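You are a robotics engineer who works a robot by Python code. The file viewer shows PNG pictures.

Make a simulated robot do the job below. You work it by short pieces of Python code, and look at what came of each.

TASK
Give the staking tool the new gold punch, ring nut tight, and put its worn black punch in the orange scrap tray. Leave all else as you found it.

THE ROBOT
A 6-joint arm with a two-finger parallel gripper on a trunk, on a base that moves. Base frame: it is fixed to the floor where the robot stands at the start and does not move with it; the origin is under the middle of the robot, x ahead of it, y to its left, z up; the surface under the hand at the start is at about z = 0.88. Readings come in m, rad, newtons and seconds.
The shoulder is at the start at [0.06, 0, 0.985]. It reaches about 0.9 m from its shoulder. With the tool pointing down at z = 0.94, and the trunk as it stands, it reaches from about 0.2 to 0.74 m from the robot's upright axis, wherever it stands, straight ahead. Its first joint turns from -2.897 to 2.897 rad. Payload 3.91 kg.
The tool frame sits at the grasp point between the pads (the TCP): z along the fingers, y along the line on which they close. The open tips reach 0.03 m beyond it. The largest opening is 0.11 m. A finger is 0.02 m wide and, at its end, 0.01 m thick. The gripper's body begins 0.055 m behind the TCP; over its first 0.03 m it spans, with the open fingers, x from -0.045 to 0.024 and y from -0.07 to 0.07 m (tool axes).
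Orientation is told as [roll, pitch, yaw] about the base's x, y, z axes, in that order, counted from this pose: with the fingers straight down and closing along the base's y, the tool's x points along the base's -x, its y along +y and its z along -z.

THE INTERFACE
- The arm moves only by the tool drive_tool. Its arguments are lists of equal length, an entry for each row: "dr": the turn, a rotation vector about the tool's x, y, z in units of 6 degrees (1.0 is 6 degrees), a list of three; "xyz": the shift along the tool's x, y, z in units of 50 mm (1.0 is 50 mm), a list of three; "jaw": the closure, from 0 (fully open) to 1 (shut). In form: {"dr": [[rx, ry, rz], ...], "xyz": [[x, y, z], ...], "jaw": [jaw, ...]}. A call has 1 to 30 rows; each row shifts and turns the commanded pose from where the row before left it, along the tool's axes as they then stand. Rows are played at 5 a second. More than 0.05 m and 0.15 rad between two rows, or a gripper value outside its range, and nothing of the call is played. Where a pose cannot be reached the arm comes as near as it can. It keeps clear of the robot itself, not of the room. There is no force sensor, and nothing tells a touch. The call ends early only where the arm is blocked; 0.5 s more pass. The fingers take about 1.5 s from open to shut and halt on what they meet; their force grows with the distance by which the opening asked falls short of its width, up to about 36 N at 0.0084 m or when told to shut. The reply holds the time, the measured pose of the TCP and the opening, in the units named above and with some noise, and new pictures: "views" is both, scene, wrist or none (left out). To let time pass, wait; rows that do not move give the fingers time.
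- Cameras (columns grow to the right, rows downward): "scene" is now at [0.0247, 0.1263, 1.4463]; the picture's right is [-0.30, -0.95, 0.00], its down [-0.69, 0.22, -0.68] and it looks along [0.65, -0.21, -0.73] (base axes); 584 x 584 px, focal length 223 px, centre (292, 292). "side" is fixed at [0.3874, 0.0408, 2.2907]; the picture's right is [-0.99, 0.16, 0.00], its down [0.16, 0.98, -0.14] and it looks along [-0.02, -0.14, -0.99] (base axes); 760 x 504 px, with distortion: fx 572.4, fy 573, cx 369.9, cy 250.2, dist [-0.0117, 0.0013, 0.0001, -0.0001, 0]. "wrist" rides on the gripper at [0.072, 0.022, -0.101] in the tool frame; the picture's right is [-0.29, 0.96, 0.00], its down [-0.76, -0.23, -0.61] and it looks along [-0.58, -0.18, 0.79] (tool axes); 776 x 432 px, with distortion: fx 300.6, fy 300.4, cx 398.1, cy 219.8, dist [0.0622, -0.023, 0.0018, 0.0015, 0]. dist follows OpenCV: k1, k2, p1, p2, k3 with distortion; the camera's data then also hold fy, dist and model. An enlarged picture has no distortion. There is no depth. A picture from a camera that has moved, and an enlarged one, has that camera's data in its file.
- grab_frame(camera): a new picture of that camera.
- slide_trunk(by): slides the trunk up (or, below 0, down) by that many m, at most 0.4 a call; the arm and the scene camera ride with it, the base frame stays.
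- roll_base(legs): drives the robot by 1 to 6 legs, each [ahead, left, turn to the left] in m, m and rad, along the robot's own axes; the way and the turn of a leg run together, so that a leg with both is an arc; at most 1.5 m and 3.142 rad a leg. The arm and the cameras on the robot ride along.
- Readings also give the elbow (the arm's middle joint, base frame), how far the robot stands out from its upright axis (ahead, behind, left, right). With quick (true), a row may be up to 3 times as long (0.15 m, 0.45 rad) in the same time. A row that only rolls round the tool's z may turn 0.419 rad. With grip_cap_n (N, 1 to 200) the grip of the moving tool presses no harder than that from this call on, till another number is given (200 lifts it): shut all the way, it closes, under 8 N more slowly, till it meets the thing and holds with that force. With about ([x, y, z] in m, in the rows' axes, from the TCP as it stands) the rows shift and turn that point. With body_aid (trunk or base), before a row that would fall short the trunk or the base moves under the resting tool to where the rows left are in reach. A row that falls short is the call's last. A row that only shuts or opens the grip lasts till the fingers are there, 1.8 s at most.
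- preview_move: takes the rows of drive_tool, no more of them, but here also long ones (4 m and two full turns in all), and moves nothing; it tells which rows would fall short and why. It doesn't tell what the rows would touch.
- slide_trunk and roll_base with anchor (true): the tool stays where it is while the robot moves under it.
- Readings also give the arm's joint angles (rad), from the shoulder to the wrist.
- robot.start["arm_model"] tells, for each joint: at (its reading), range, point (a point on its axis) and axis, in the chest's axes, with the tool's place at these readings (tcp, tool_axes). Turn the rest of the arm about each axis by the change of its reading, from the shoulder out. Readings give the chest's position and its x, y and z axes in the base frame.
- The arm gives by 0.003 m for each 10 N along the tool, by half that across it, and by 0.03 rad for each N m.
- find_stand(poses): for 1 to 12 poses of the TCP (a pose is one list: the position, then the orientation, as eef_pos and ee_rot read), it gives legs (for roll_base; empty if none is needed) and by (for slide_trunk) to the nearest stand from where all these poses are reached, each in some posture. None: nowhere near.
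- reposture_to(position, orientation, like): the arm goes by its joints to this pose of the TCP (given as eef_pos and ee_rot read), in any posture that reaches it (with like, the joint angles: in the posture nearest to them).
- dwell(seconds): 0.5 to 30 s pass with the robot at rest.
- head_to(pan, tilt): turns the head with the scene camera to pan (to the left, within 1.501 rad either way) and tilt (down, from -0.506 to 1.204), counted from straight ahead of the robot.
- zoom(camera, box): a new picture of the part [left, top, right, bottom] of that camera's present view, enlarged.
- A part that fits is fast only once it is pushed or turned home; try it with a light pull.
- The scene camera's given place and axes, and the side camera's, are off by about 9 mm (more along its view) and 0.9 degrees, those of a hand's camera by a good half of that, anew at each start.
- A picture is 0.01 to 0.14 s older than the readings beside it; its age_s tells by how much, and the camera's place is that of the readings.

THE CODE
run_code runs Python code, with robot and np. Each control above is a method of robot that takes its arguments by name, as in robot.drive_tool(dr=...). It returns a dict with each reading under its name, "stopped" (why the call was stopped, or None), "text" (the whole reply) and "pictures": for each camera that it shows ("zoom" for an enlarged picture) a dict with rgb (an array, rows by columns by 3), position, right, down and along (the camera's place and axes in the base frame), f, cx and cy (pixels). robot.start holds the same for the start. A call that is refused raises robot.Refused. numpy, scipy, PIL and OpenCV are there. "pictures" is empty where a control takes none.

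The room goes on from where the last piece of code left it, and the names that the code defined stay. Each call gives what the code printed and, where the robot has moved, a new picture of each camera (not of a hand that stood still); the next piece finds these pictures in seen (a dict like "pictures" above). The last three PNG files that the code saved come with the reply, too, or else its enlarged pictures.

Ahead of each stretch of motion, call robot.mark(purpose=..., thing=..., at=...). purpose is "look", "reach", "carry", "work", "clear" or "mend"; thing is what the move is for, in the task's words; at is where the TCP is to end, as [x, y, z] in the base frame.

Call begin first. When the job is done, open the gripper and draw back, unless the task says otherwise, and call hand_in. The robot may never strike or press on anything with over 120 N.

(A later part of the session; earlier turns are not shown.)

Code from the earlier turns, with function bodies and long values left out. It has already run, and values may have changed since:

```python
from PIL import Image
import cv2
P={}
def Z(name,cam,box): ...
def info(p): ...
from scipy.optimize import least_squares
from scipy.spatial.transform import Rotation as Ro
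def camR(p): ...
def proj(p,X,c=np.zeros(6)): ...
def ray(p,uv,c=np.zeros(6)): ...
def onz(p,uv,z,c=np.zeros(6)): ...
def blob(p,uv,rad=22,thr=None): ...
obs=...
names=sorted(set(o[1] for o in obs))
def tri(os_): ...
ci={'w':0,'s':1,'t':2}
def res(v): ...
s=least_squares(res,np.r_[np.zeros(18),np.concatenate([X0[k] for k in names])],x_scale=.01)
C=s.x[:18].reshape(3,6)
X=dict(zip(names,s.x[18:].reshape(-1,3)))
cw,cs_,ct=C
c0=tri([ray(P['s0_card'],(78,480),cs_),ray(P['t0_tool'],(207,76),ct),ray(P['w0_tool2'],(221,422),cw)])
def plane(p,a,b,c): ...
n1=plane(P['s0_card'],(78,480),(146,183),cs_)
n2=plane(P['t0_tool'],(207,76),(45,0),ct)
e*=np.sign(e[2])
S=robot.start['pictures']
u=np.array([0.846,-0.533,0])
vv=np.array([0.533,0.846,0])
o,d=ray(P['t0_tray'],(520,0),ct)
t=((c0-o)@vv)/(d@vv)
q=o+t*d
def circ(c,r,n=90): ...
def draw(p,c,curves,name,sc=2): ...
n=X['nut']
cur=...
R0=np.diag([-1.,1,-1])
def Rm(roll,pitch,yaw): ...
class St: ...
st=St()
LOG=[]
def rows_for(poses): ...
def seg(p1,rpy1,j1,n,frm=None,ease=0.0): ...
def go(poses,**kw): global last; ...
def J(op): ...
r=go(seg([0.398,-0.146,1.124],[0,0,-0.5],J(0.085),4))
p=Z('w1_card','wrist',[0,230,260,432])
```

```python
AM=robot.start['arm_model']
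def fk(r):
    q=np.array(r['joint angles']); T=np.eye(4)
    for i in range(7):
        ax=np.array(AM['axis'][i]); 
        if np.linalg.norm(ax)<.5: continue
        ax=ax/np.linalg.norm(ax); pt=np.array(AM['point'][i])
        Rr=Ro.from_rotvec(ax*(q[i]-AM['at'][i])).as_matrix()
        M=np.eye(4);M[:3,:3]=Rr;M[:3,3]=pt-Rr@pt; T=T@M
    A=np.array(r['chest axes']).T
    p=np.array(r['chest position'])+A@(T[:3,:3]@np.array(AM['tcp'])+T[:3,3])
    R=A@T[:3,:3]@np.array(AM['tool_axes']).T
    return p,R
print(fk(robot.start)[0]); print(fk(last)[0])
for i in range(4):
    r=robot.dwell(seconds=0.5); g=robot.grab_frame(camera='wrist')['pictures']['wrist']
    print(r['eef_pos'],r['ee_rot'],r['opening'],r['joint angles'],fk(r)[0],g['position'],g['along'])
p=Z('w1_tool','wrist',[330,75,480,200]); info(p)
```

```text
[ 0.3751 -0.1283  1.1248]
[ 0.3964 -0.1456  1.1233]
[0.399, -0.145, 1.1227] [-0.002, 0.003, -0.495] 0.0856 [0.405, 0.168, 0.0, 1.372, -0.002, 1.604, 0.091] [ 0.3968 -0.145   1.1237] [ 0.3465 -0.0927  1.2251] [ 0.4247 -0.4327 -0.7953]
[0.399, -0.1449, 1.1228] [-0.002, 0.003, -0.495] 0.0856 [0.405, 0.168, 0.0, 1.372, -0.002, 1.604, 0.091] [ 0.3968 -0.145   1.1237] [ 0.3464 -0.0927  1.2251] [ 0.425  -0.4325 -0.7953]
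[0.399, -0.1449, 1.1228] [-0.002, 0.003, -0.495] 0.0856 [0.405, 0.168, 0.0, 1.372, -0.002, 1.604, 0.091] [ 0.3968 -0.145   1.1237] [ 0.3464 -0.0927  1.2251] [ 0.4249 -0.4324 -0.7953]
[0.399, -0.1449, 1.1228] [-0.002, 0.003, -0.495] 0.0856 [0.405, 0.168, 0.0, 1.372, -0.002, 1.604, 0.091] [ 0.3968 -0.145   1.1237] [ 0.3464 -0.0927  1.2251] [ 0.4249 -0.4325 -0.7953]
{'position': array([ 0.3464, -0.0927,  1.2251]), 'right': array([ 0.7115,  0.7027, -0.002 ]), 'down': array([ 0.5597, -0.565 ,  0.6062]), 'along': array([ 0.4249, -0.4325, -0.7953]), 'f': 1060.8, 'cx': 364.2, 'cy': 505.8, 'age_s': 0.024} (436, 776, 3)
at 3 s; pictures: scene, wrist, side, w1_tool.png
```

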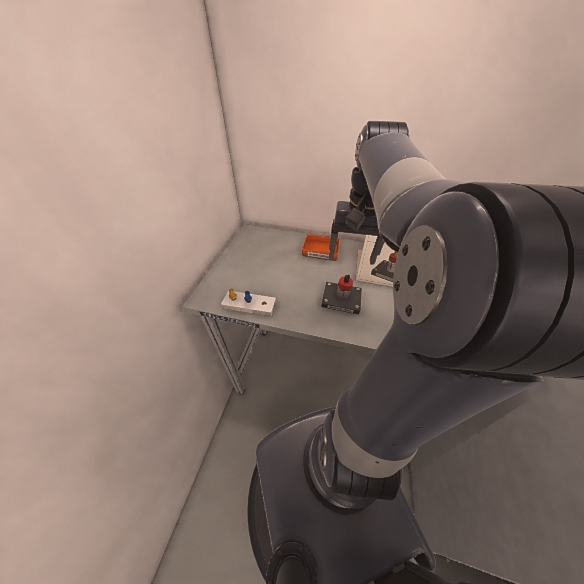

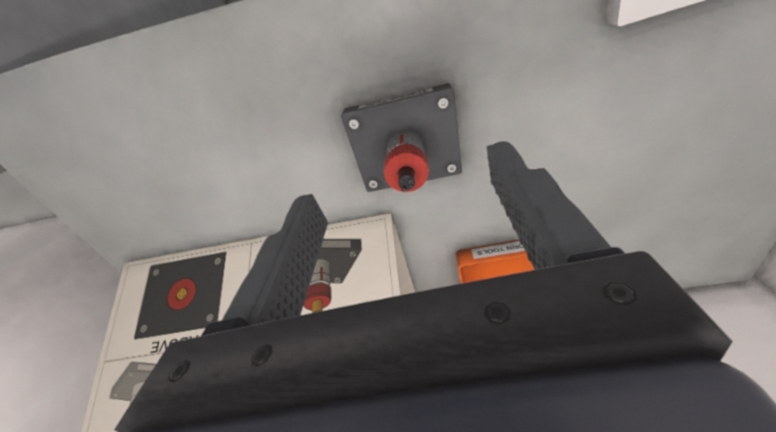

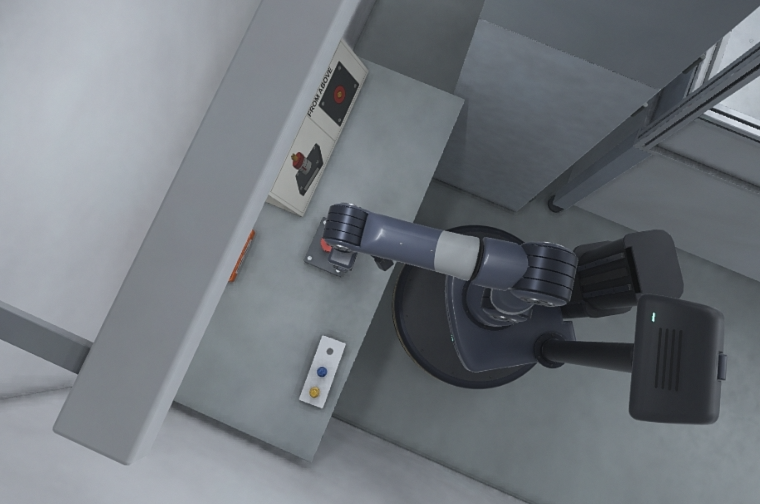

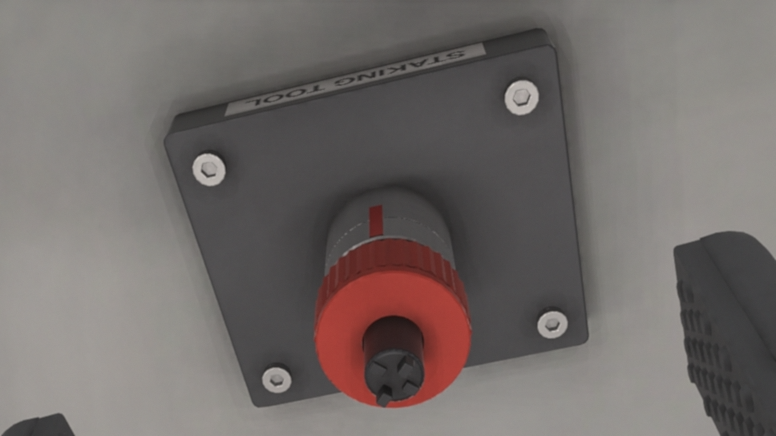

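```python
def shot(name,Xs,margin=18,cam='wrist',c=np.zeros(6)):
    g=robot.grab_frame(camera=cam)['pictures'][cam]
    Rr=camR(g); x=(np.atleast_2d(Xs)-g['position'])@Rr
    K=np.array([[g['f'],0,g['cx']],[0,g.get('fy',g['f']),g['cy']],[0,0,1]])
    uv=cv2.projectPoints(x.reshape(-1,1,3),np.zeros(3),np.zeros(3),K,np.array(g.get('dist',np.zeros(5)),float))[0].reshape(-1,2)
    h,w=g['rgb'].shape[:2]
    b=[max(0,uv[:,0].min()-margin),max(0,uv[:,1].min()-margin),min(w,uv[:,0].max()+margin),min(h,uv[:,1].max()+margin)]
    p=Z(name,cam,[int(round(v)) for v in b]); p['read']=last
    return p
P['w1_tool']['read']=r
for k in ('w0_tool','w0_tool2','w0_rack','w0_rack2'): P[k]['read']=robot.start
toolpts=np.array([X[k] for k in ['BL','BR','FL','FR','nut','ptop']])
r=go(seg([0.432,-0.173,1.085],[0,0,-1.85],J(0.075),10))
p=shot('w2_tool',toolpts)
r=go(seg([0.449,-0.186,1.035],[0,0,-3.2],J(0.068),10))
p=shot('w3_tool',toolpts)
```

```text
t 5.9 pos [0.4313, -0.1721, 1.0858] rot [-0.001, -0.002, -1.846] open 0.0749 | err mm [-0.7  0.9  0.8] rot err [-0.002  0.002  0.004] stopped None
  q [0.435, 0.293, 0.0, 1.342, -0.002, 1.506, 1.414] chest [-0.0005, 0.0003, 0.9844]
t 8.6 pos [0.4465, -0.1852, 1.0347] rot [0.0, 0.0, 3.084] open 0.0682 | err mm [-2.5  0.8 -0.3] rot err [0.    0.    0.001] stopped None
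  q [0.447, 0.377, 0.0, 1.386, 0.0, 1.377, 2.751] chest [-0.0004, 0.0003, 0.9844]
at 9 s; pictures: scene, wrist, side, w2_tool.png, w3_tool.png
```

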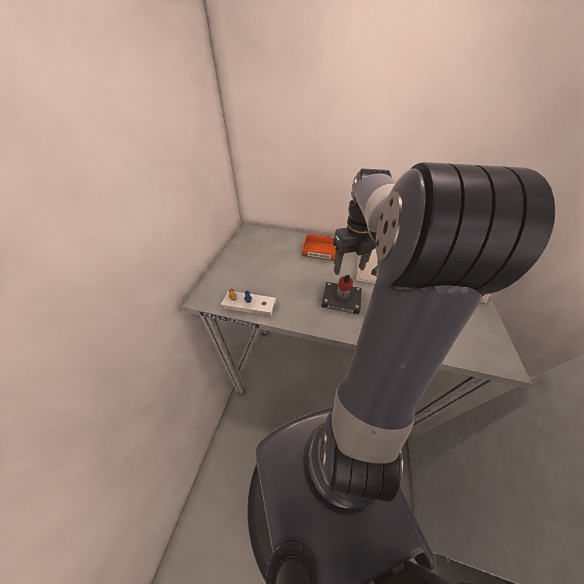

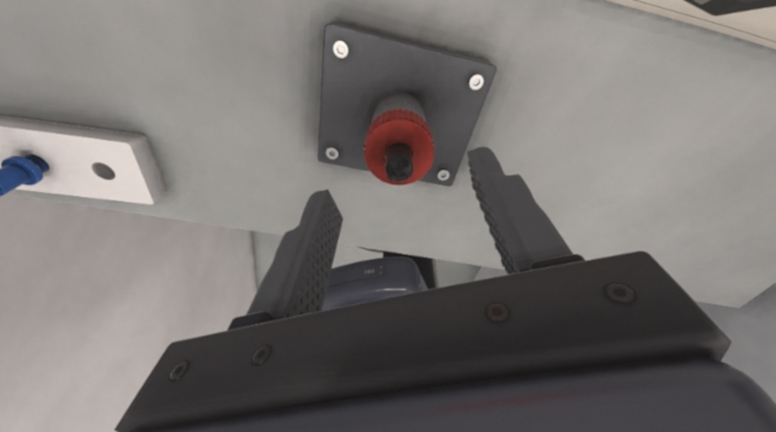

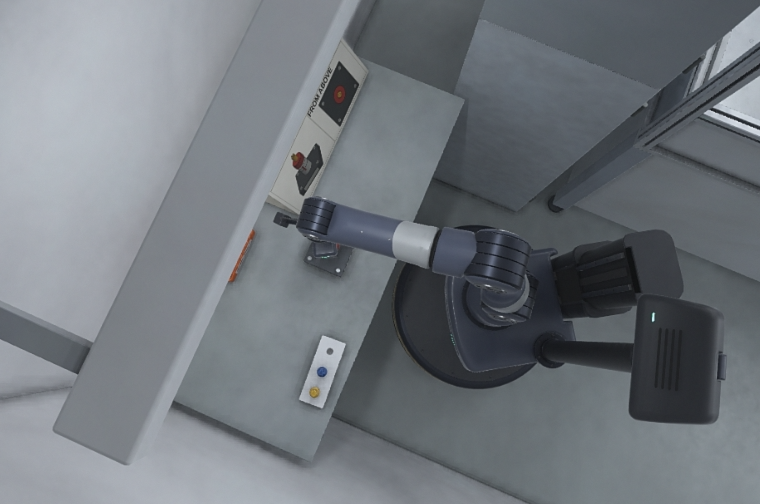

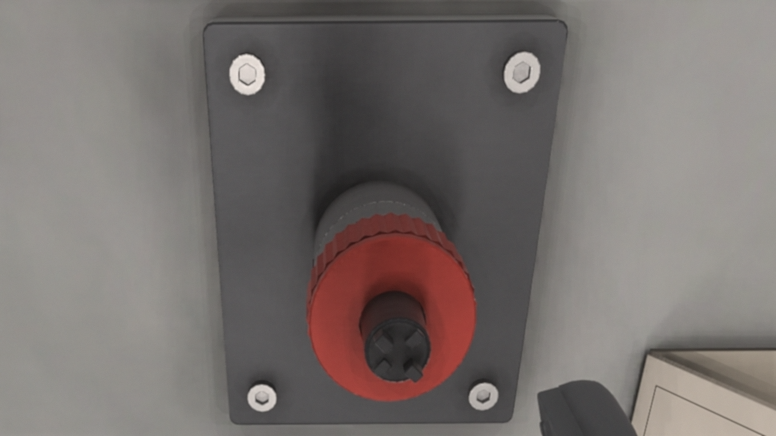

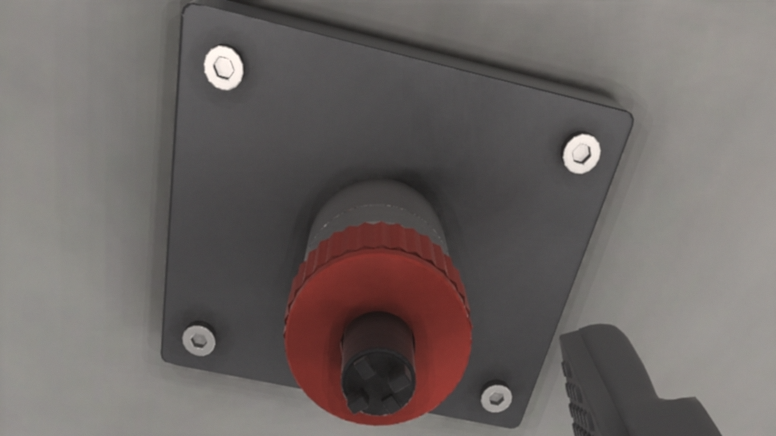

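```python
def camtool(p):
    r=p['read'];Rt=Rm(*r['ee_rot']);return Rt.T@(p['position']-np.array(r['eef_pos'])),Ro.from_matrix(Rt.T@camR(p)).as_rotvec()
for k in ['w0_tool2','w1_tool','w2_tool','w3_tool']:
    r=P[k]['read']; print(k,*camtool(P[k]),'fk-eef',(fk(r)[0]-r['eef_pos'])*1000)
def addscrews(nm):
    for k in ['BL','BR','FL','FR']:
        uv=proj(P[nm],X[k],C[ci[nm[0]]])[0]
        h,w=P[nm]['rgb'].shape[:2]
        if not(15<uv[0]<w-15 and 15<uv[1]<h-15): continue
        c,e=blob(P[nm],uv,34); c,e=blob(P[nm],c,int(max(e)*.5+7)); print(nm,k,uv,c,np.round(e,1)); obs.append((nm,k,c))
for nm in ['w1_tool','w2_tool','w3_tool']: addscrews(nm)
s=least_squares(res,s.x,x_scale=.01)
C=s.x[:18].reshape(3,6);X=dict(zip(names,s.x[18:].reshape(-1,3)))
print(C,s.cost)
for k in names: print(k,X[k])
print('centre',np.mean([X[k] for k in ['BL','BR','FL','FR']],0))
for n,k,uv in obs: print(n,k,np.round(proj(P[n],X[k],C[ci[n[0]]])[0]-uv,1),end='; ')
```

```text
w0_tool2 [ 0.0707  0.0202 -0.1015] [-0.4504 -0.6059  1.7899] fk-eef [-1.5931  0.732   0.4551]
w1_tool [ 0.0714  0.0207 -0.1021] [-0.4502 -0.6069  1.7921] fk-eef [-2.1879 -0.1077  0.9309]
w2_tool [ 0.0701  0.0243 -0.1009] [-0.4499 -0.6075  1.7911] fk-eef [-0.4512 -0.8784 -0.7759]
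w3_tool [ 0.0762  0.0236 -0.1014] [-0.4513 -0.6046  1.7873] fk-eef [ 1.1245 -0.7564  0.5145]
w1_tool BL [551.572  326.1259] [552.5255 324.847 ] [26.2 30.1]
Traceback (most recent call last):
  File "code13", line 12, in <module>
    for nm in ['w1_tool','w2_tool','w3_tool']: addscrews(nm)
                                               ~~~~~~~~~^^^^
  File "code13", line 11, in addscrews
    c,e=blob(P[nm],uv,34); c,e=blob(P[nm],c,int(max(e)*.5+7)); print(nm,k,uv,c,np.round(e,1)); obs.append((nm,k,c))
        ~~~~^^^^^^^^^^^^^
  File "code6", line 24, in blob
    c=max(cs,key=cv2.contourArea); e=cv2.fitEllipse(cv2.convexHull(c))
                                     ~~~~~~~~~~~~~~^^^^^^^^^^^^^^^^^^^
cv2.error: OpenCV(4.12.0) /io/opencv/modules/imgproc/src/shapedescr.cpp:361: error: (-201:Incorrect size of input array) There should be at least 5 points to fit the ellipse in function 'fitEllipseNoDirect'
at 9 s; pictures: none, as the robot has not moved
```

```python
def blob(p,uv,rad=22,thr=None):
    g=p['rgb'].astype(float).mean(2); x,y=int(uv[0]),int(uv[1])
    x0,y0=max(0,x-rad),max(0,y-rad)
    s=g[y0:y+rad+1,x0:x+rad+1]
    bg=np.percentile(s,20)
    t=(np.percentile(s,92)+bg)/2 if thr is None else thr
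    m=(s>t).astype(np.uint8)
    cs,_=cv2.findContours(m,cv2.RETR_EXTERNAL,cv2.CHAIN_APPROX_NONE)
    cs=[c for c in cs if len(c)>20]
    c=min(cs,key=lambda c:np.linalg.norm(c.reshape(-1,2).mean(0)+[x0,y0]-np.array(uv)))
    h=cv2.convexHull(c); M=cv2.moments(h)
    return np.array([M['m10']/M['m00']+x0+.5,M['m01']/M['m00']+y0+.5]),np.sqrt(M['m00']/np.pi)*2
obs=[o for o in obs if o[0]!='w1_tool']
def addscrews(nm):
    for k in ['BL','BR','FL','FR']:
        uv=proj(P[nm],X[k],C[ci[nm[0]]])[0]
        h,w=P[nm]['rgb'].shape[:2]
        if not(15<uv[0]<w-15 and 15<uv[1]<h-15): continue
        try:
            c,e=blob(P[nm],uv,30); c,e=blob(P[nm],c,int(e*.5+7)); print(nm,k,uv,c,np.round(e,1)); obs.append((nm,k,c))
        except Exception as ex: print(nm,k,'fail',ex)
for nm in ['w1_tool','w2_tool','w3_tool']: addscrews(nm)
s=least_squares(res,s.x,x_scale=.01)
C=s.x[:18].reshape(3,6);X=dict(zip(names,s.x[18:].reshape(-1,3)))
print(C,s.cost)
for k in names: print(k,X[k])
print('centre',np.mean([X[k] for k in ['BL','BR','FL','FR']],0))
for n,k,uv in obs: print(n,k,np.round(proj(P[n],X[k],C[ci[n[0]]])[0]-uv,1),end='; ')
print()
Rct=Ro.from_rotvec([-0.4504,-0.6062,1.7901]).as_matrix(); tct=np.array([0.072,0.022,-0.101])
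def toolpose(p):
    R=camR(p)@Rct.T; return p['position']-R@tct,R
cmds=[np.array([0.3767,-0.129,1.1243])]+[l[0] for l in LOG]
for k,cm in zip(['w0_tool2','w1_tool','w2_tool','w3_tool'],cmds):
    tp,R=toolpose(P[k]); print(k,tp,(tp-cm)*1000,(tp-fk(P[k]['read'])[0])*1000,Ro.from_matrix(R@R0).as_euler('xyz'),Ro.from_matrix(fk(P[k]['read'])[1]@R0).as_euler('xyz'))
```

```text
w1_tool BL [551.572  326.1259] [552.562  324.7711] 27.8
w1_tool BR [276.3419 381.6199] [276.6789 380.3501] 26.4
w1_tool FL [520.063   99.4258] [521.8489  97.7776] 33.4
w1_tool FR [208.1701 171.5967] [208.9179 169.8828] 31.6
w2_tool BL [523.1709  64.7582] [522.1466  72.589 ] 37.7
w2_tool BR [484.2967 390.4478] [483.5374 396.6337] 27.5
w2_tool FL [248.2387  67.0539] [247.3009  74.6224] 37.3
w2_tool FR [262.5834 392.0663] [262.078  398.2614] 27.1
w3_tool BL [218.2113  60.722 ] [223.5201  68.0782] 40.4
w3_tool BR [576.5891 148.1565] [581.9498 154.0195] 37.2
w3_tool FL [194.0174 335.0828] [198.8333 340.9026] 30.7
w3_tool FR [491.9787 394.1693] [496.6856 398.8443] 28.6
[[ 0.0007 -0.0008 -0.0046  0.0006 -0.0049  0.0027]
 [-0.0048 -0.0029  0.0153 -0.0002  0.0153  0.0021]
 [ 0.     -0.0011 -0.0035  0.0036 -0.002   0.0051]] 43.792508633586834
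BL [ 0.5062 -0.167   0.9074]
BR [ 0.4543 -0.2482  0.9074]
FL [ 0.4419 -0.1259  0.9074]
FR [ 0.39   -0.2071  0.9074]
btop [0.5172 0.1069 0.9411]
gtop [0.5419 0.1506 0.9409]
hole [0.4925 0.0628 0.9033]
nut [ 0.4481 -0.1869  0.9674]
ptop [ 0.448  -0.1868  0.9869]
centre [ 0.4481 -0.187   0.9074]
s0_tool BL [0.2 0.3]; s0_tool BR [0.6 0.2]; s0_tool FL [-0.7 -0.4]; s0_tool FR [-0.1 -0.3]; w0_tool2 FR [ 0.6 -1.1]; w0_tool2 FL [ 1.  -0.9]; w0_tool2 BR [ 1.1 -0.9]; w0_tool2 BL [ 1.  -0.6]; t0_tool BR [-0.4 -0.1]; t0_tool BL [-0.1  0.1]; t0_tool FL [0.4 0.1]; s0_tool ptop [-0.2  0.5]; w0_tool2 ptop [-0.4  0.5]; t0_tool ptop [-0.5 -0.3]; s0_tool nut [-1.   1.1]; w0_tool2 nut [-0.2  1.8]; t0_tool nut [ 2.  -0.1]; s0_rack hole [0.2 0.3]; w0_rack2 hole [0.2 0.2]; t0_rack hole [-0.1 -0. ]; s0_rack gtop [1.  0.3]; w0_rack2 gtop [0.9 0.2]; t0_rack gtop [-0.5 -0.3]; s0_rack btop [-0.4  0.3]; w0_rack2 btop [-0.3 -0.7]; t0_rack btop [-1.  -0.2]; w1_tool BL [-1.2  1.6]; w1_tool BR [-0.7  1.4]; w1_tool FL [-2.   1.5]; w1_tool FR [-1.4  1.8]; w2_tool BL [ 0.2 -1.2]; w2_tool BR [ 0.6 -1.2]; w2_tool FL [-0.  -1.1]; w2_tool FR [ 0.3 -1.5]; w3_tool BL [0.6 0.4]; w3_tool BR [0.2 0.8]; w3_tool FL [0.2 0. ]; w3_tool FR [-0.2  0.7]; 
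w0_tool2 [ 0.378  -0.1307  1.1248] [ 1.2711 -1.7403  0.4882] [ 2.8643 -2.4723  0.0331] [ 0.0001  0.0001 -0.0007] [-0.0002 -0.0004  0.    ]
w1_tool [ 0.3989 -0.1464  1.1239] [ 0.8554 -0.402  -0.0609] [ 2.0433 -1.3943  0.2082] [-0.0018  0.0028 -0.4971] [-0.0023  0.0025 -0.4961]
w2_tool [ 0.4328 -0.1745  1.0857] [ 0.8445 -1.5369  0.7071] [ 1.9958 -1.5585  0.683 ] [-0.0017 -0.0024 -1.8474] [-0.0002 -0.002  -1.8489]
w3_tool [ 0.4505 -0.1873  1.0351] [ 1.517  -1.2686  0.0769] [ 2.8925 -1.3122 -0.1376] [0.0005 0.0002 3.0872] [0.0005 0.001  3.0852]
at 9 s; pictures: none, as the robot has not moved
```

```python
p=Z('w3_fing','wrist',[270,110,560,290]); p['read']=last
tp,Rt=toolpose(p); op=last['opening']
def fingerpts(op):
    L=[]
    for sy in (-1,1):
        for x in (-.01,.01):
            L+= [[x,sy*op/2,z] for z in np.linspace(-0.03,0.03,25)]
        L+=[[x,sy*op/2,0.03] for x in np.linspace(-.01,.01,11)]
        L+=[[x,sy*(op/2+.01),0.03] for x in np.linspace(-.01,.01,11)]
    return np.array(L)
draw(p,C[0],[tp+fingerpts(op)@Rt.T],'o1')
p=Z('s3_hand','scene',[320,225,400,305]); 
draw(p,C[1],[tp+fingerpts(op)@Rt.T,circ(X['nut'],0.0215),circ(X['nut']-[0,0,0.02],0.0215)],'o2')
```

```text
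at 9 s; pictures: o1.png, s3_hand.png, o2.png
```

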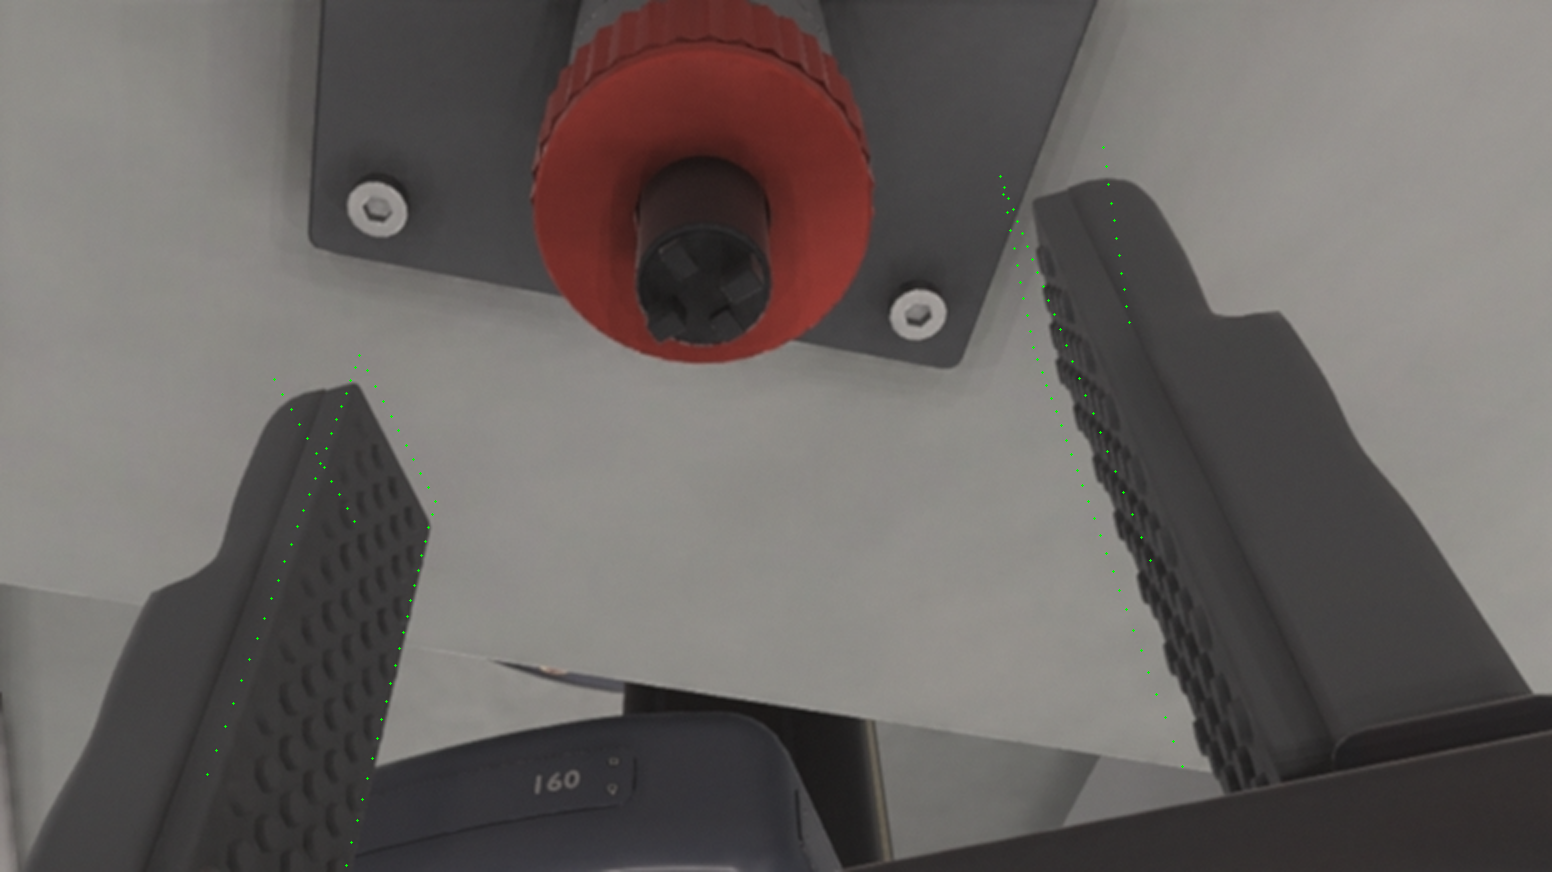

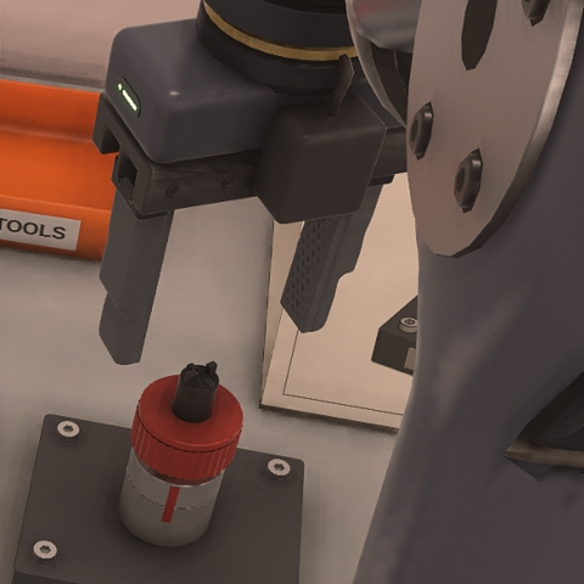

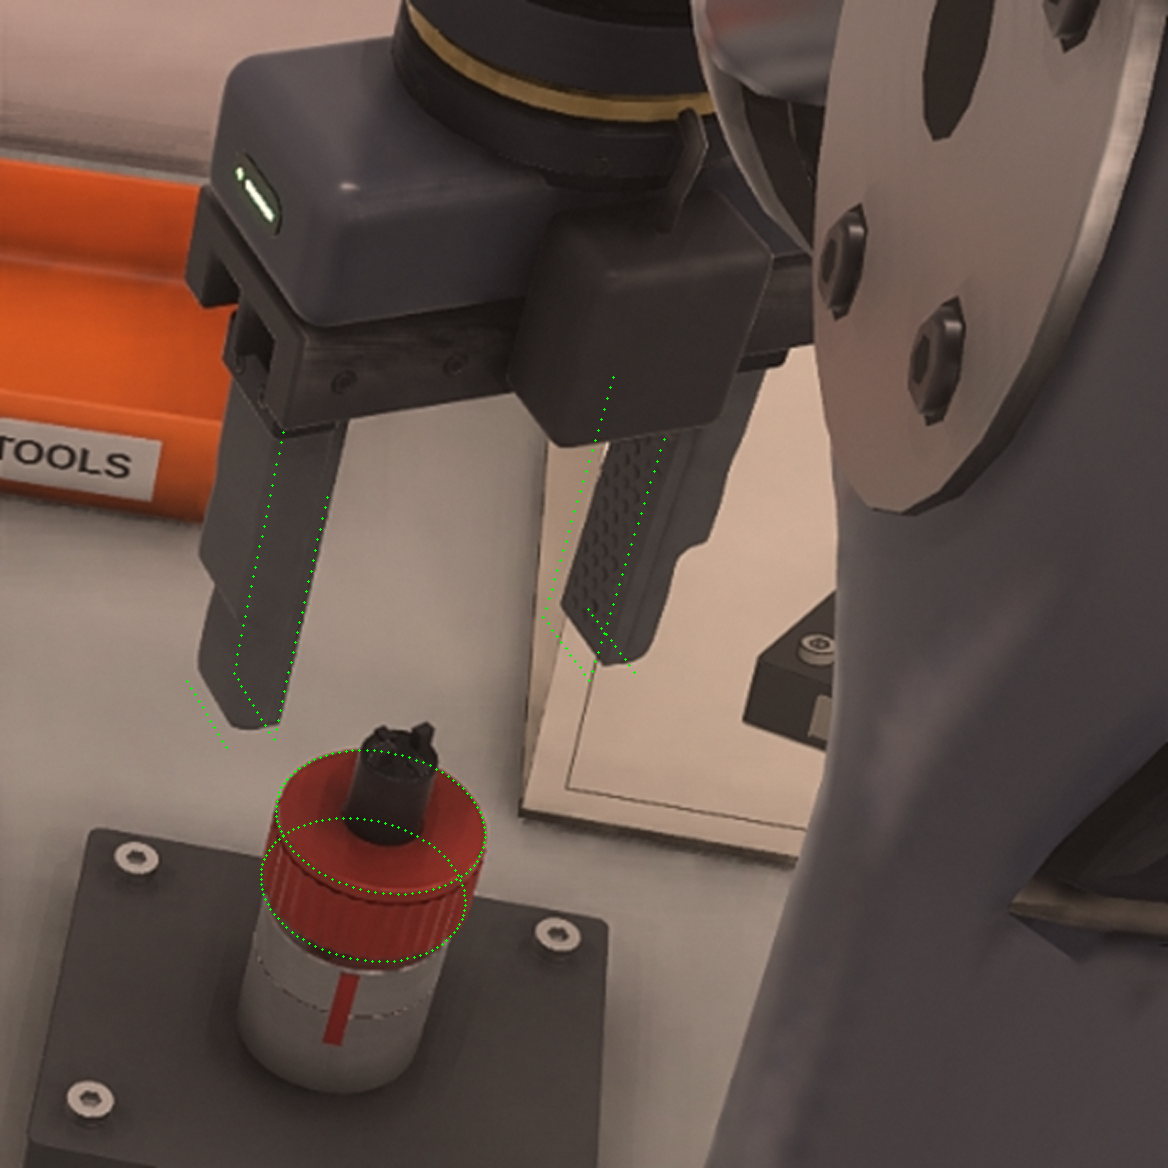

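```python
tp3,Rt3=toolpose(P['w3_fing'])
fobs=[('w3_fing',(1,-1),(357/2,383/2)),('w3_fing',(-1,-1),(431/2,525/2)),('w3_fing',(1,1),(1033/2,203/2)),
      ('s3_hand',(1,1),(561/2,605/2)),('s3_hand',(-1,1),(603/2,665/2)),('s3_hand',(-1,-1),(280/2,723/2))]
obs=[o for o in obs if o[0]!='s3_hand']
addscrews('s3_hand')
wviews=['w0','w1','w2','w3']
def res2(v):
    C=v[:18].reshape(3,6);N=len(names)*3;X=dict(zip(names,v[18:18+N].reshape(-1,3)))
    fz,fw,fg=v[18+N:21+N]; D=v[21+N:].reshape(-1,3)
    r=[]
    for n,k,uv in obs:
        d=D[wviews.index(n[:2])] if n[0]=='w' else 0
        r+=list((proj(P[n],X[k]-d,C[ci[n[0]]])[0]-uv)/(0.5 if len(k)==2 else 2))
    for n,(sx,sy),uv in fobs:
        q=tp3+Rt3@np.array([sx*fw,sy*(0.0341+fg),fz])+(D[3] if n[0]=='s' else 0)
        r+=list((proj(P[n],q,C[ci[n[0]]])[0]-uv)/1.5)
    for i,s in enumerate([.55,1,1]):
        r+=list(C[i,:3]/(np.array([.005,.005,.010])*s))+list(C[i,3:]/(0.009*s))
    zs=np.array([X[k][2] for k in ['BL','BR','FL','FR']]); r+=list((zs-zs.mean())/0.0001)
    r.append((X['gtop'][2]-X['btop'][2])/.0005)
    r+=list((X['nut'][:2]-X['ptop'][:2])/.0005)
    r+=[(fz-0.03)/.001,(fw-.01)/.001,fg/.002]+list(D.ravel()/.0004)
    return np.array(r)
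s2=least_squares(res2,np.r_[s.x,0.03,0.01,0,np.zeros(12)],x_scale=.01)
N=len(names)*3
C=s2.x[:18].reshape(3,6);X=dict(zip(names,s2.x[18:18+N].reshape(-1,3)))
print(C,s2.cost,s2.x[18+N:21+N],s2.x[21+N:].reshape(-1,3)*1000)
for k in names: print(k,X[k])
print('centre',np.mean([X[k] for k in ['BL','BR','FL','FR']],0))
print(np.linalg.norm(X['BL']-X['BR']),np.linalg.norm(X['BL']-X['FL']))
print(res2(s2.x)[2*len(obs):2*len(obs)+12])
```

```text
s3_hand BL [ 68.6892 429.4872] [ 68.3191 428.9397] 17.7
s3_hand BR [279.824 467.766] [279.0499 467.144 ] 18.1
s3_hand FL [ 44.8805 549.4951] [ 45.2658 549.549 ] 19.4
[[-0.002  -0.0034 -0.0009  0.0015  0.0049 -0.0018]
 [-0.0042 -0.0026  0.0177 -0.0053  0.0135 -0.0031]
 [ 0.0007 -0.001   0.0006  0.0035 -0.0023 -0.0042]] 16.481132875601805 [0.0297 0.0096 0.0008] [[-0.2252  0.3809  0.1406]
 [ 0.1417 -0.5359  0.1844]
 [ 0.5033  0.1775 -0.3221]
 [-0.4528 -0.0325  0.0059]]
BL [ 0.506  -0.1659  0.9031]
BR [ 0.4549 -0.2475  0.903 ]
FL [ 0.4415 -0.1255  0.903 ]
FR [ 0.3903 -0.207   0.903 ]
btop [0.5143 0.1081 0.9381]
gtop [0.5386 0.152  0.938 ]
hole [0.49   0.0639 0.9001]
nut [ 0.4482 -0.1863  0.963 ]
ptop [ 0.4481 -0.1862  0.9826]
centre [ 0.4482 -0.1865  0.903 ]
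0.0963000143005246 0.07617839766808572
[ 0.1053  0.1096 -0.3142 -0.0477 -0.3521 -0.2834 -0.486  -0.3492 -0.0346 -0.0678 -0.5191  0.0111]
at 9 s; pictures: none, as the robot has not moved
```

```python
st.p=st.p+np.array([0.0011,-0.0012,0.0003])
FKB=np.array([0.0024,-0.0016,0.0002])
AX=np.array([0.4482,-0.1865])
def rep():
    g=robot.grab_frame(camera='wrist')['pictures']['wrist']; tp,R=toolpose(g); f,Rf=fk(last)
    print('  cam-tool',tp,'err mm',np.round((tp-st.p)*1000,1),'fk err mm',np.round((f+FKB-st.p)*1000,1),'fk rot err',np.round(Ro.from_matrix(Rf@Rm(*st.rpy).T).as_rotvec(),4))
a=seg([*AX,0.976],[0,0,-3.2],J(0.058),5,ease=0.7)
r=go(a); rep()
p=Z('w4a','wrist',[290,130,530,300]); p['read']=last
r=go([(st.p,st.rpy,1.0)]); rep()
p=Z('w4','wrist',[290,130,530,300]); p['read']=last
p=Z('s4','scene',[320,255,375,310])
```

```text
t 10.2 pos [0.4464, -0.1839, 0.9745] rot [0.0, -0.004, 3.085] open 0.0582 | err mm [-1.8  2.6 -1.5] rot err [0.    0.004 0.002] stopped None
  q [0.443, 0.433, 0.0, 1.501, -0.002, 1.211, 2.752] chest [-0.0004, 0.0003, 0.9844]
  cam-tool [ 0.4477 -0.1853  0.9756] err mm [-0.5  1.2 -0.4] fk err mm [ 0.3  1.1 -0.8] fk rot err [-0.      0.0043  0.0057]
t 11.2 pos [0.4466, -0.1849, 0.9749] rot [0.0, -0.002, 3.085] open 0.0428 | err mm [-1.6  1.6 -1.1] rot err [0.    0.002 0.002] stopped None
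  q [0.445, 0.433, 0.0, 1.503, 0.0, 1.208, 2.752] chest [-0.0002, 0.0001, 0.9844]
  cam-tool [ 0.448  -0.1848  0.9743] err mm [-0.2  1.7 -1.7] fk err mm [ 0.2  0.6 -1.6] fk rot err [0.0014 0.0028 0.003 ]
at 11 s; pictures: scene, wrist, side, w4a.png, w4.png, s4.png
```

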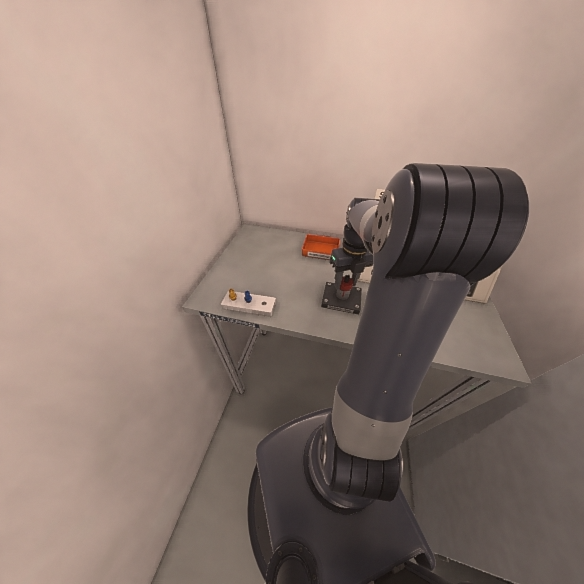

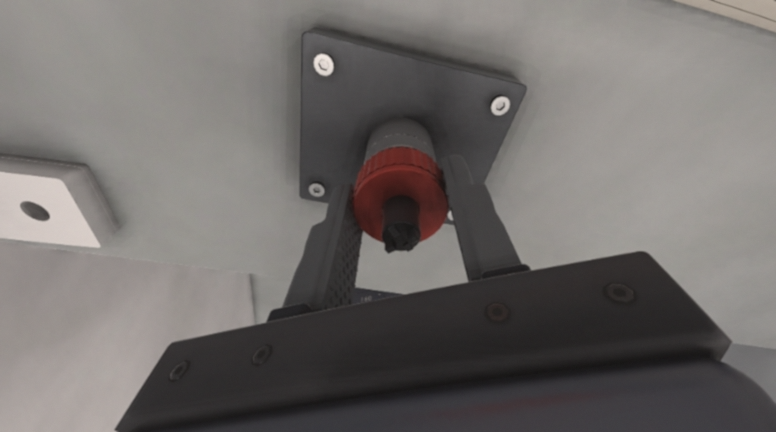

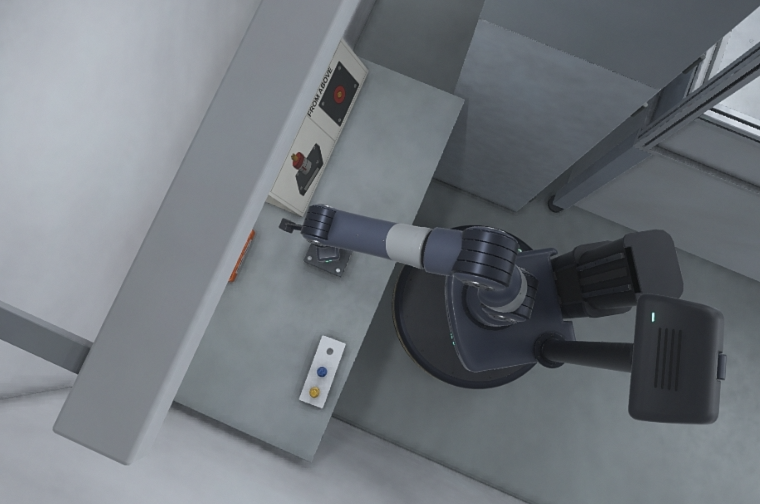

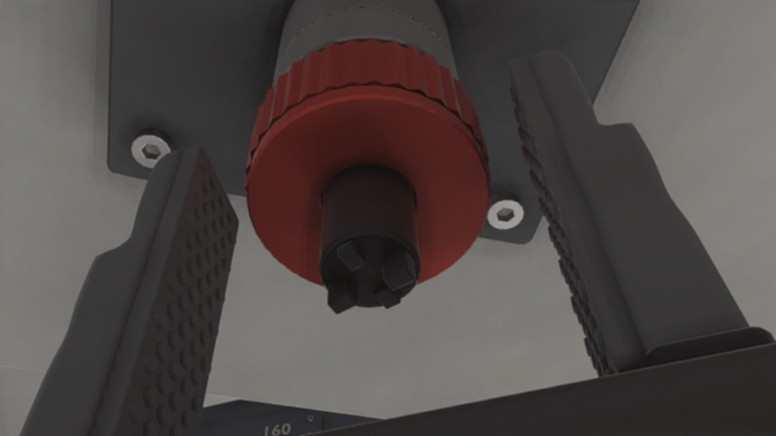

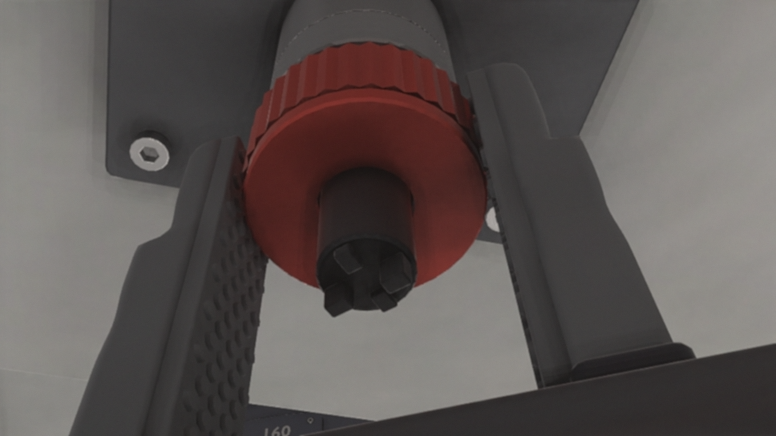

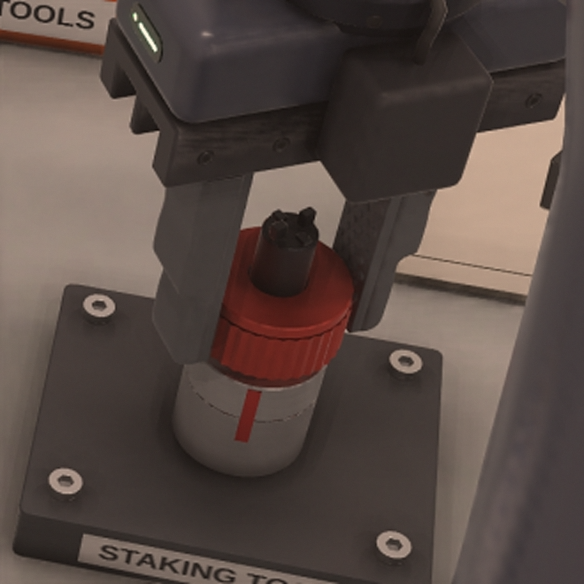

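```python
robot.mark(purpose='work',thing='ring nut',at=[0.4482,-0.1865,0.978])
a=seg([*AX,0.9765],[0,0,-3.2+np.pi/2],1.0,8,ease=0.4)
r=go(a); rep()
p=Z('w5','wrist',[290,130,530,300]); p['read']=last
p=Z('s5','scene',[320,255,375,310])
```

```text
t 13.2 pos [0.4463, -0.1845, 0.9753] rot [-0.001, -0.002, -1.627] open 0.0428 | err mm [-1.9  2.  -1.2] rot err [-0.002  0.001  0.002] stopped None
  q [0.445, 0.431, 0.0, 1.504, -0.002, 1.208, 1.182] chest [-0.0003, 0.0005, 0.9844]
  cam-tool [ 0.4472 -0.185   0.9757] err mm [-1.   1.5 -0.8] fk err mm [-0.4  0.8 -1.4] fk rot err [-0.001   0.0026  0.003 ]
at 13 s; pictures: scene, wrist, side, w5.png, s5.png
```

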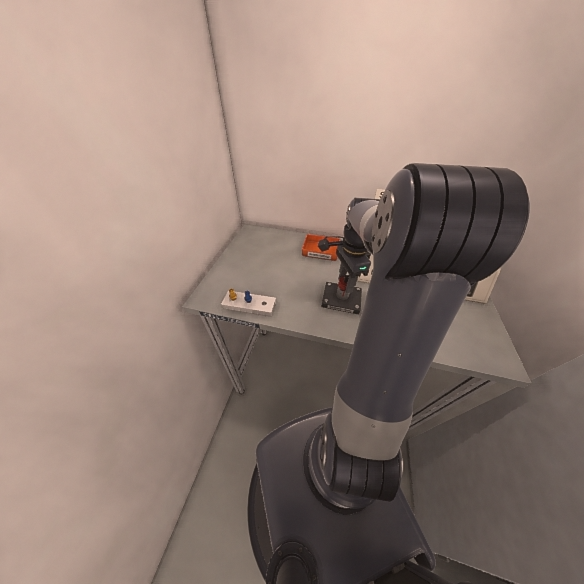

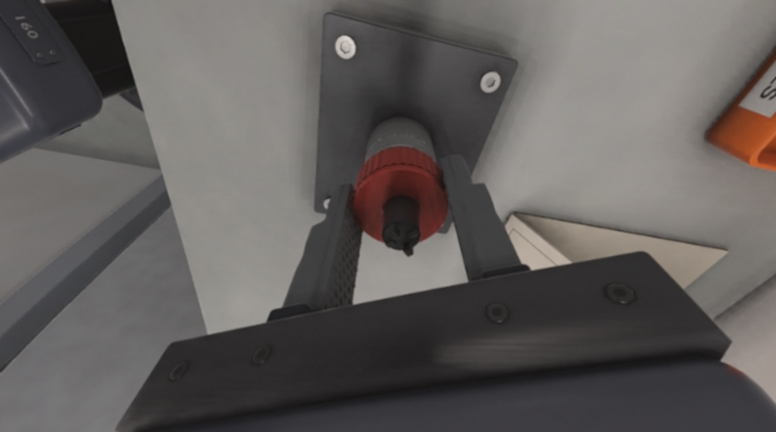

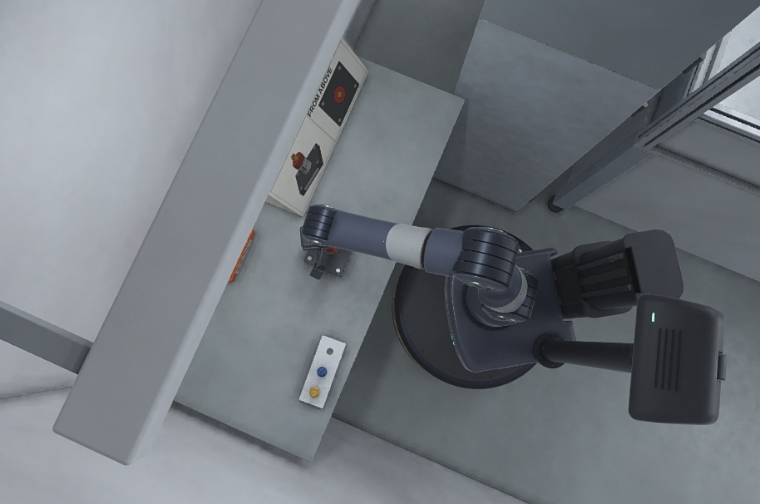

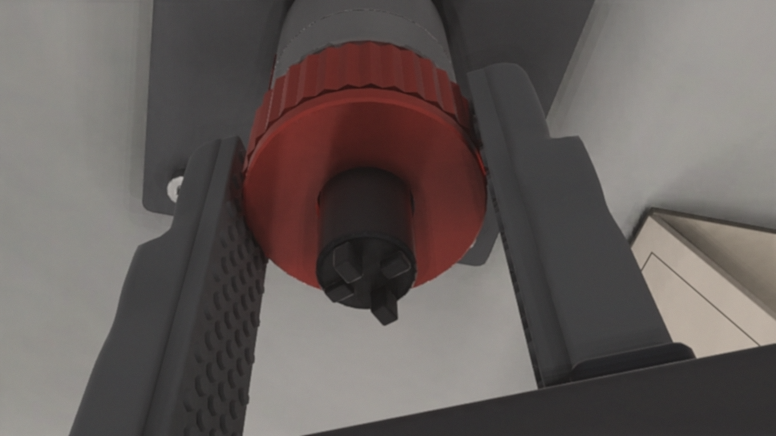

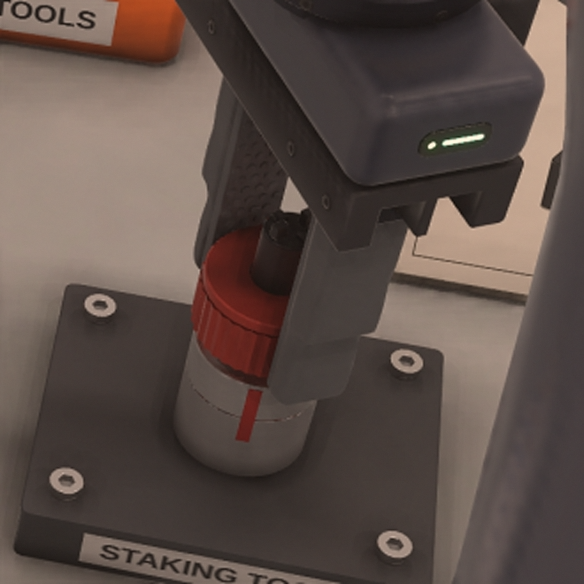

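```python
a=seg([*AX,0.980],[0,0,-3.2+np.pi],1.0,7)
r=go(a); rep()
p=Z('w6','wrist',[290,130,530,300]); p['read']=last
p=Z('s6','scene',[320,255,375,310])
```

```text
t 14.9 pos [0.4465, -0.1849, 0.9741] rot [0.0, 0.001, -0.057] open 0.0428 | err mm [-1.7  1.6 -5.9] rot err [0.    0.001 0.001] stopped None
  q [0.445, 0.429, 0.0, 1.504, -0.002, 1.21, -0.389] chest [0.0006, -0.0007, 0.9852]
  cam-tool [ 0.4491 -0.1857  0.9753] err mm [ 0.9  0.8 -4.7] fk err mm [ 0.1 -0.4 -3.5] fk rot err [-0.0007  0.0029  0.003 ]
at 15 s; pictures: scene, wrist, side, w6.png, s6.png
```

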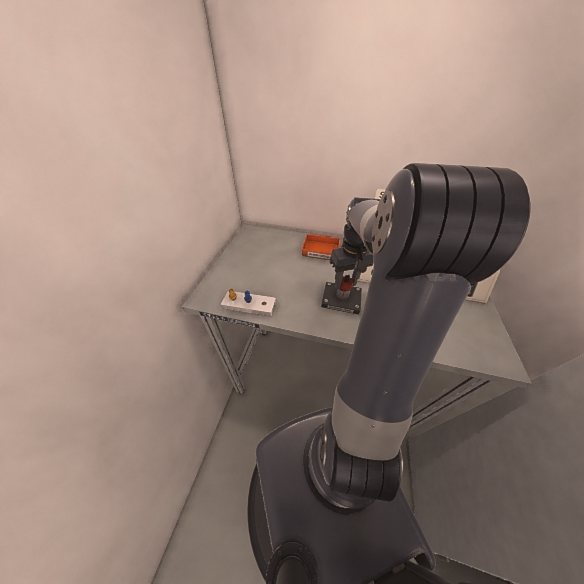

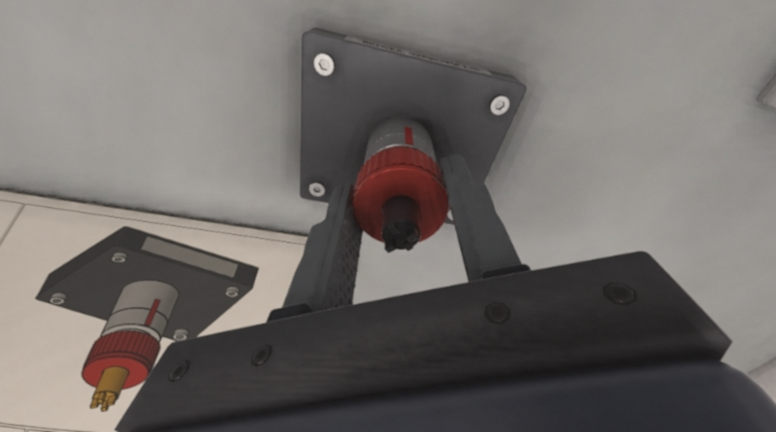

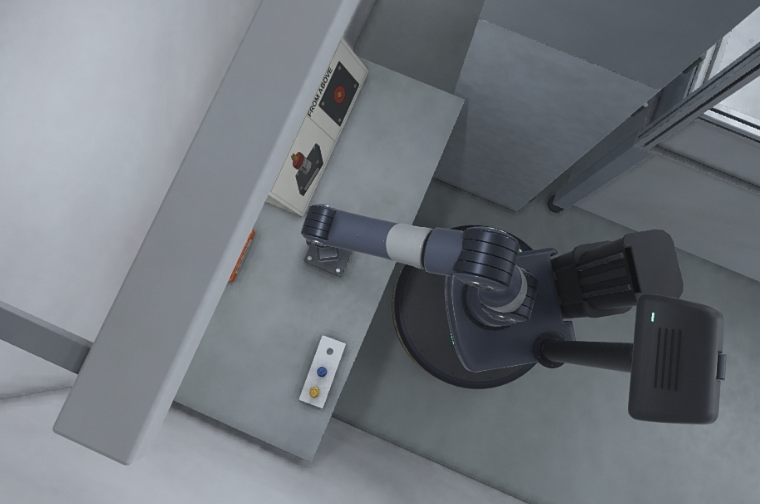

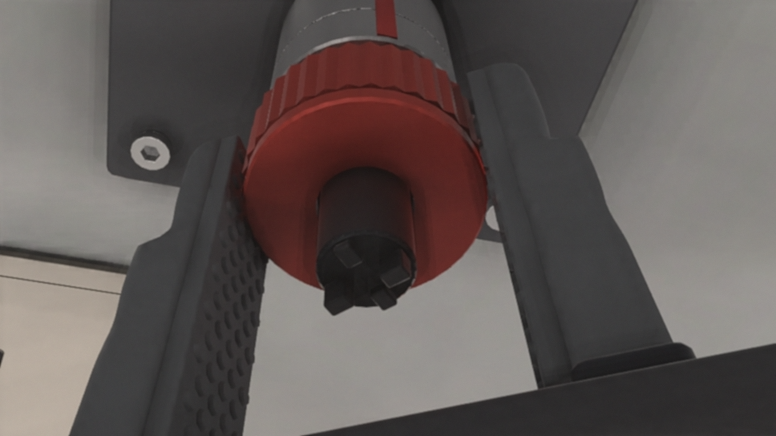

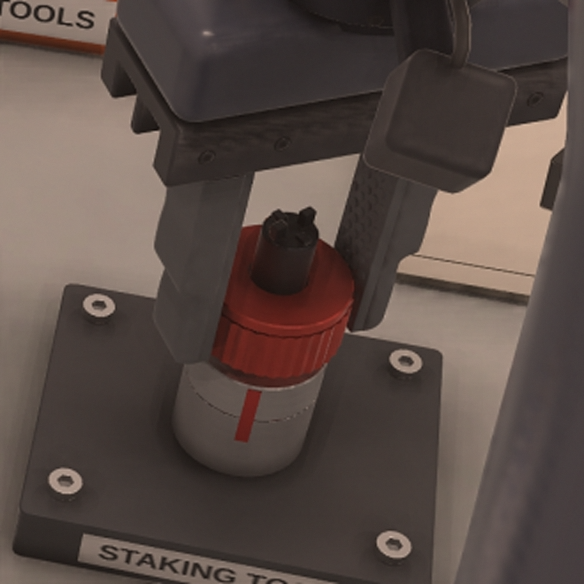

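```python
def shift(a,b,box):
    x0,y0,x1,y1=box
    A=cv2.GaussianBlur(a['rgb'].astype(np.float32),(0,0),1.2);B=cv2.GaussianBlur(b['rgb'].astype(np.float32),(0,0),1.2)
    T=A[y0:y1,x0:x1];m=15
    r=cv2.matchTemplate(B[y0-m:y1+m,x0-m:x1+m],T,cv2.TM_CCOEFF_NORMED)
    j,i=np.unravel_index(r.argmax(),r.shape)
    f=lambda l,c,rr:(l-rr)/(2*(l-2*c+rr))
    return np.round([i-m+f(*r[j,i-1:i+2]),j-m+f(*r[j-1:j+2,i]),r.max()],2)
print('screw',shift(P['s4'],P['s6'],(45,460,90,505)))
print('nut edge',shift(P['s4'],P['s6'],(235,305,335,350)))
print('finger',shift(P['s4'],P['s6'],(150,290,200,350)), shift(P['s4'],P['s6'],(110,120,250,190)))
print('px per mm',proj(P['s4'],[[*AX,0.964]],C[1])-proj(P['s4'],[[*AX,0.963]],C[1]))
print('knurl',shift(P['w4'],P['w5'],(300,50,430,100)),shift(P['w4'],P['w6'],(300,50,430,100)))
im=np.vstack([P[k]['rgb'][20:140,240:500] for k in ('w4','w5','w6')])
Image.fromarray(cv2.resize(im,None,fx=3,fy=3,interpolation=cv2.INTER_CUBIC)).save('o1.png')
```

```text
screw [-0.1  -0.09  1.  ]
nut edge [ 0.4  -2.32  0.94]
finger [ 0.97 -0.    1.  ] [ 0.75 -0.52  1.  ]
px per mm [[ 0.6653 -2.4997]]
knurl [-0.06 -0.06  0.95] [ 0.11 -0.13  0.94]
at 15 s; pictures: o1.png
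```

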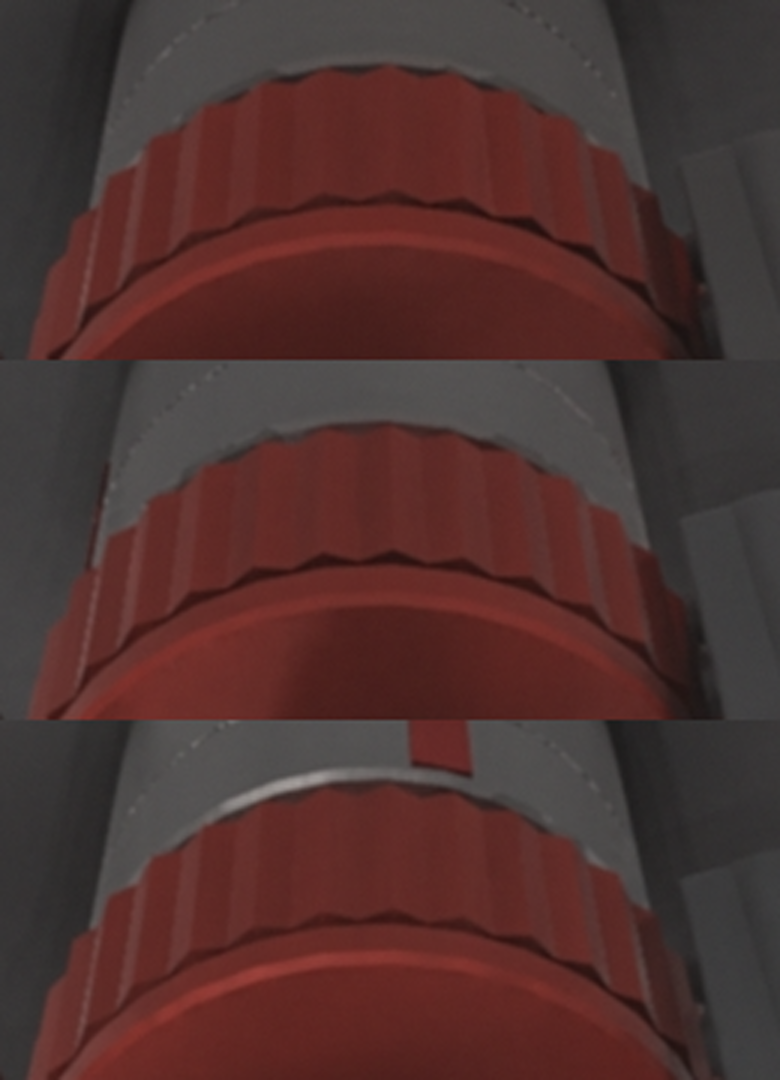

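```python
a=seg([*AX,0.9804],[0,0,1.2],1.0,5)
r=go(a); rep()
p=Z('w7','wrist',[290,130,530,300]); p['read']=last
p=Z('s7','scene',[320,255,375,310])
```

```text
t 16.3 pos [0.4467, -0.1852, 0.9744] rot [0.002, 0.0, 1.206] open 0.0428 | err mm [-1.5  1.3 -6. ] rot err [0.001 0.002 0.006] stopped None
  q [0.445, 0.429, 0.0, 1.504, -0.002, 1.208, -1.651] chest [0.0005, -0.0006, 0.9853]
  cam-tool [ 0.4477 -0.186   0.9753] err mm [-0.5  0.5 -5.1] fk err mm [ 0.5 -0.4 -3.8] fk rot err [-0.0015  0.0011  0.0067]
at 16 s; pictures: scene, wrist, side, w7.png, s7.png
```

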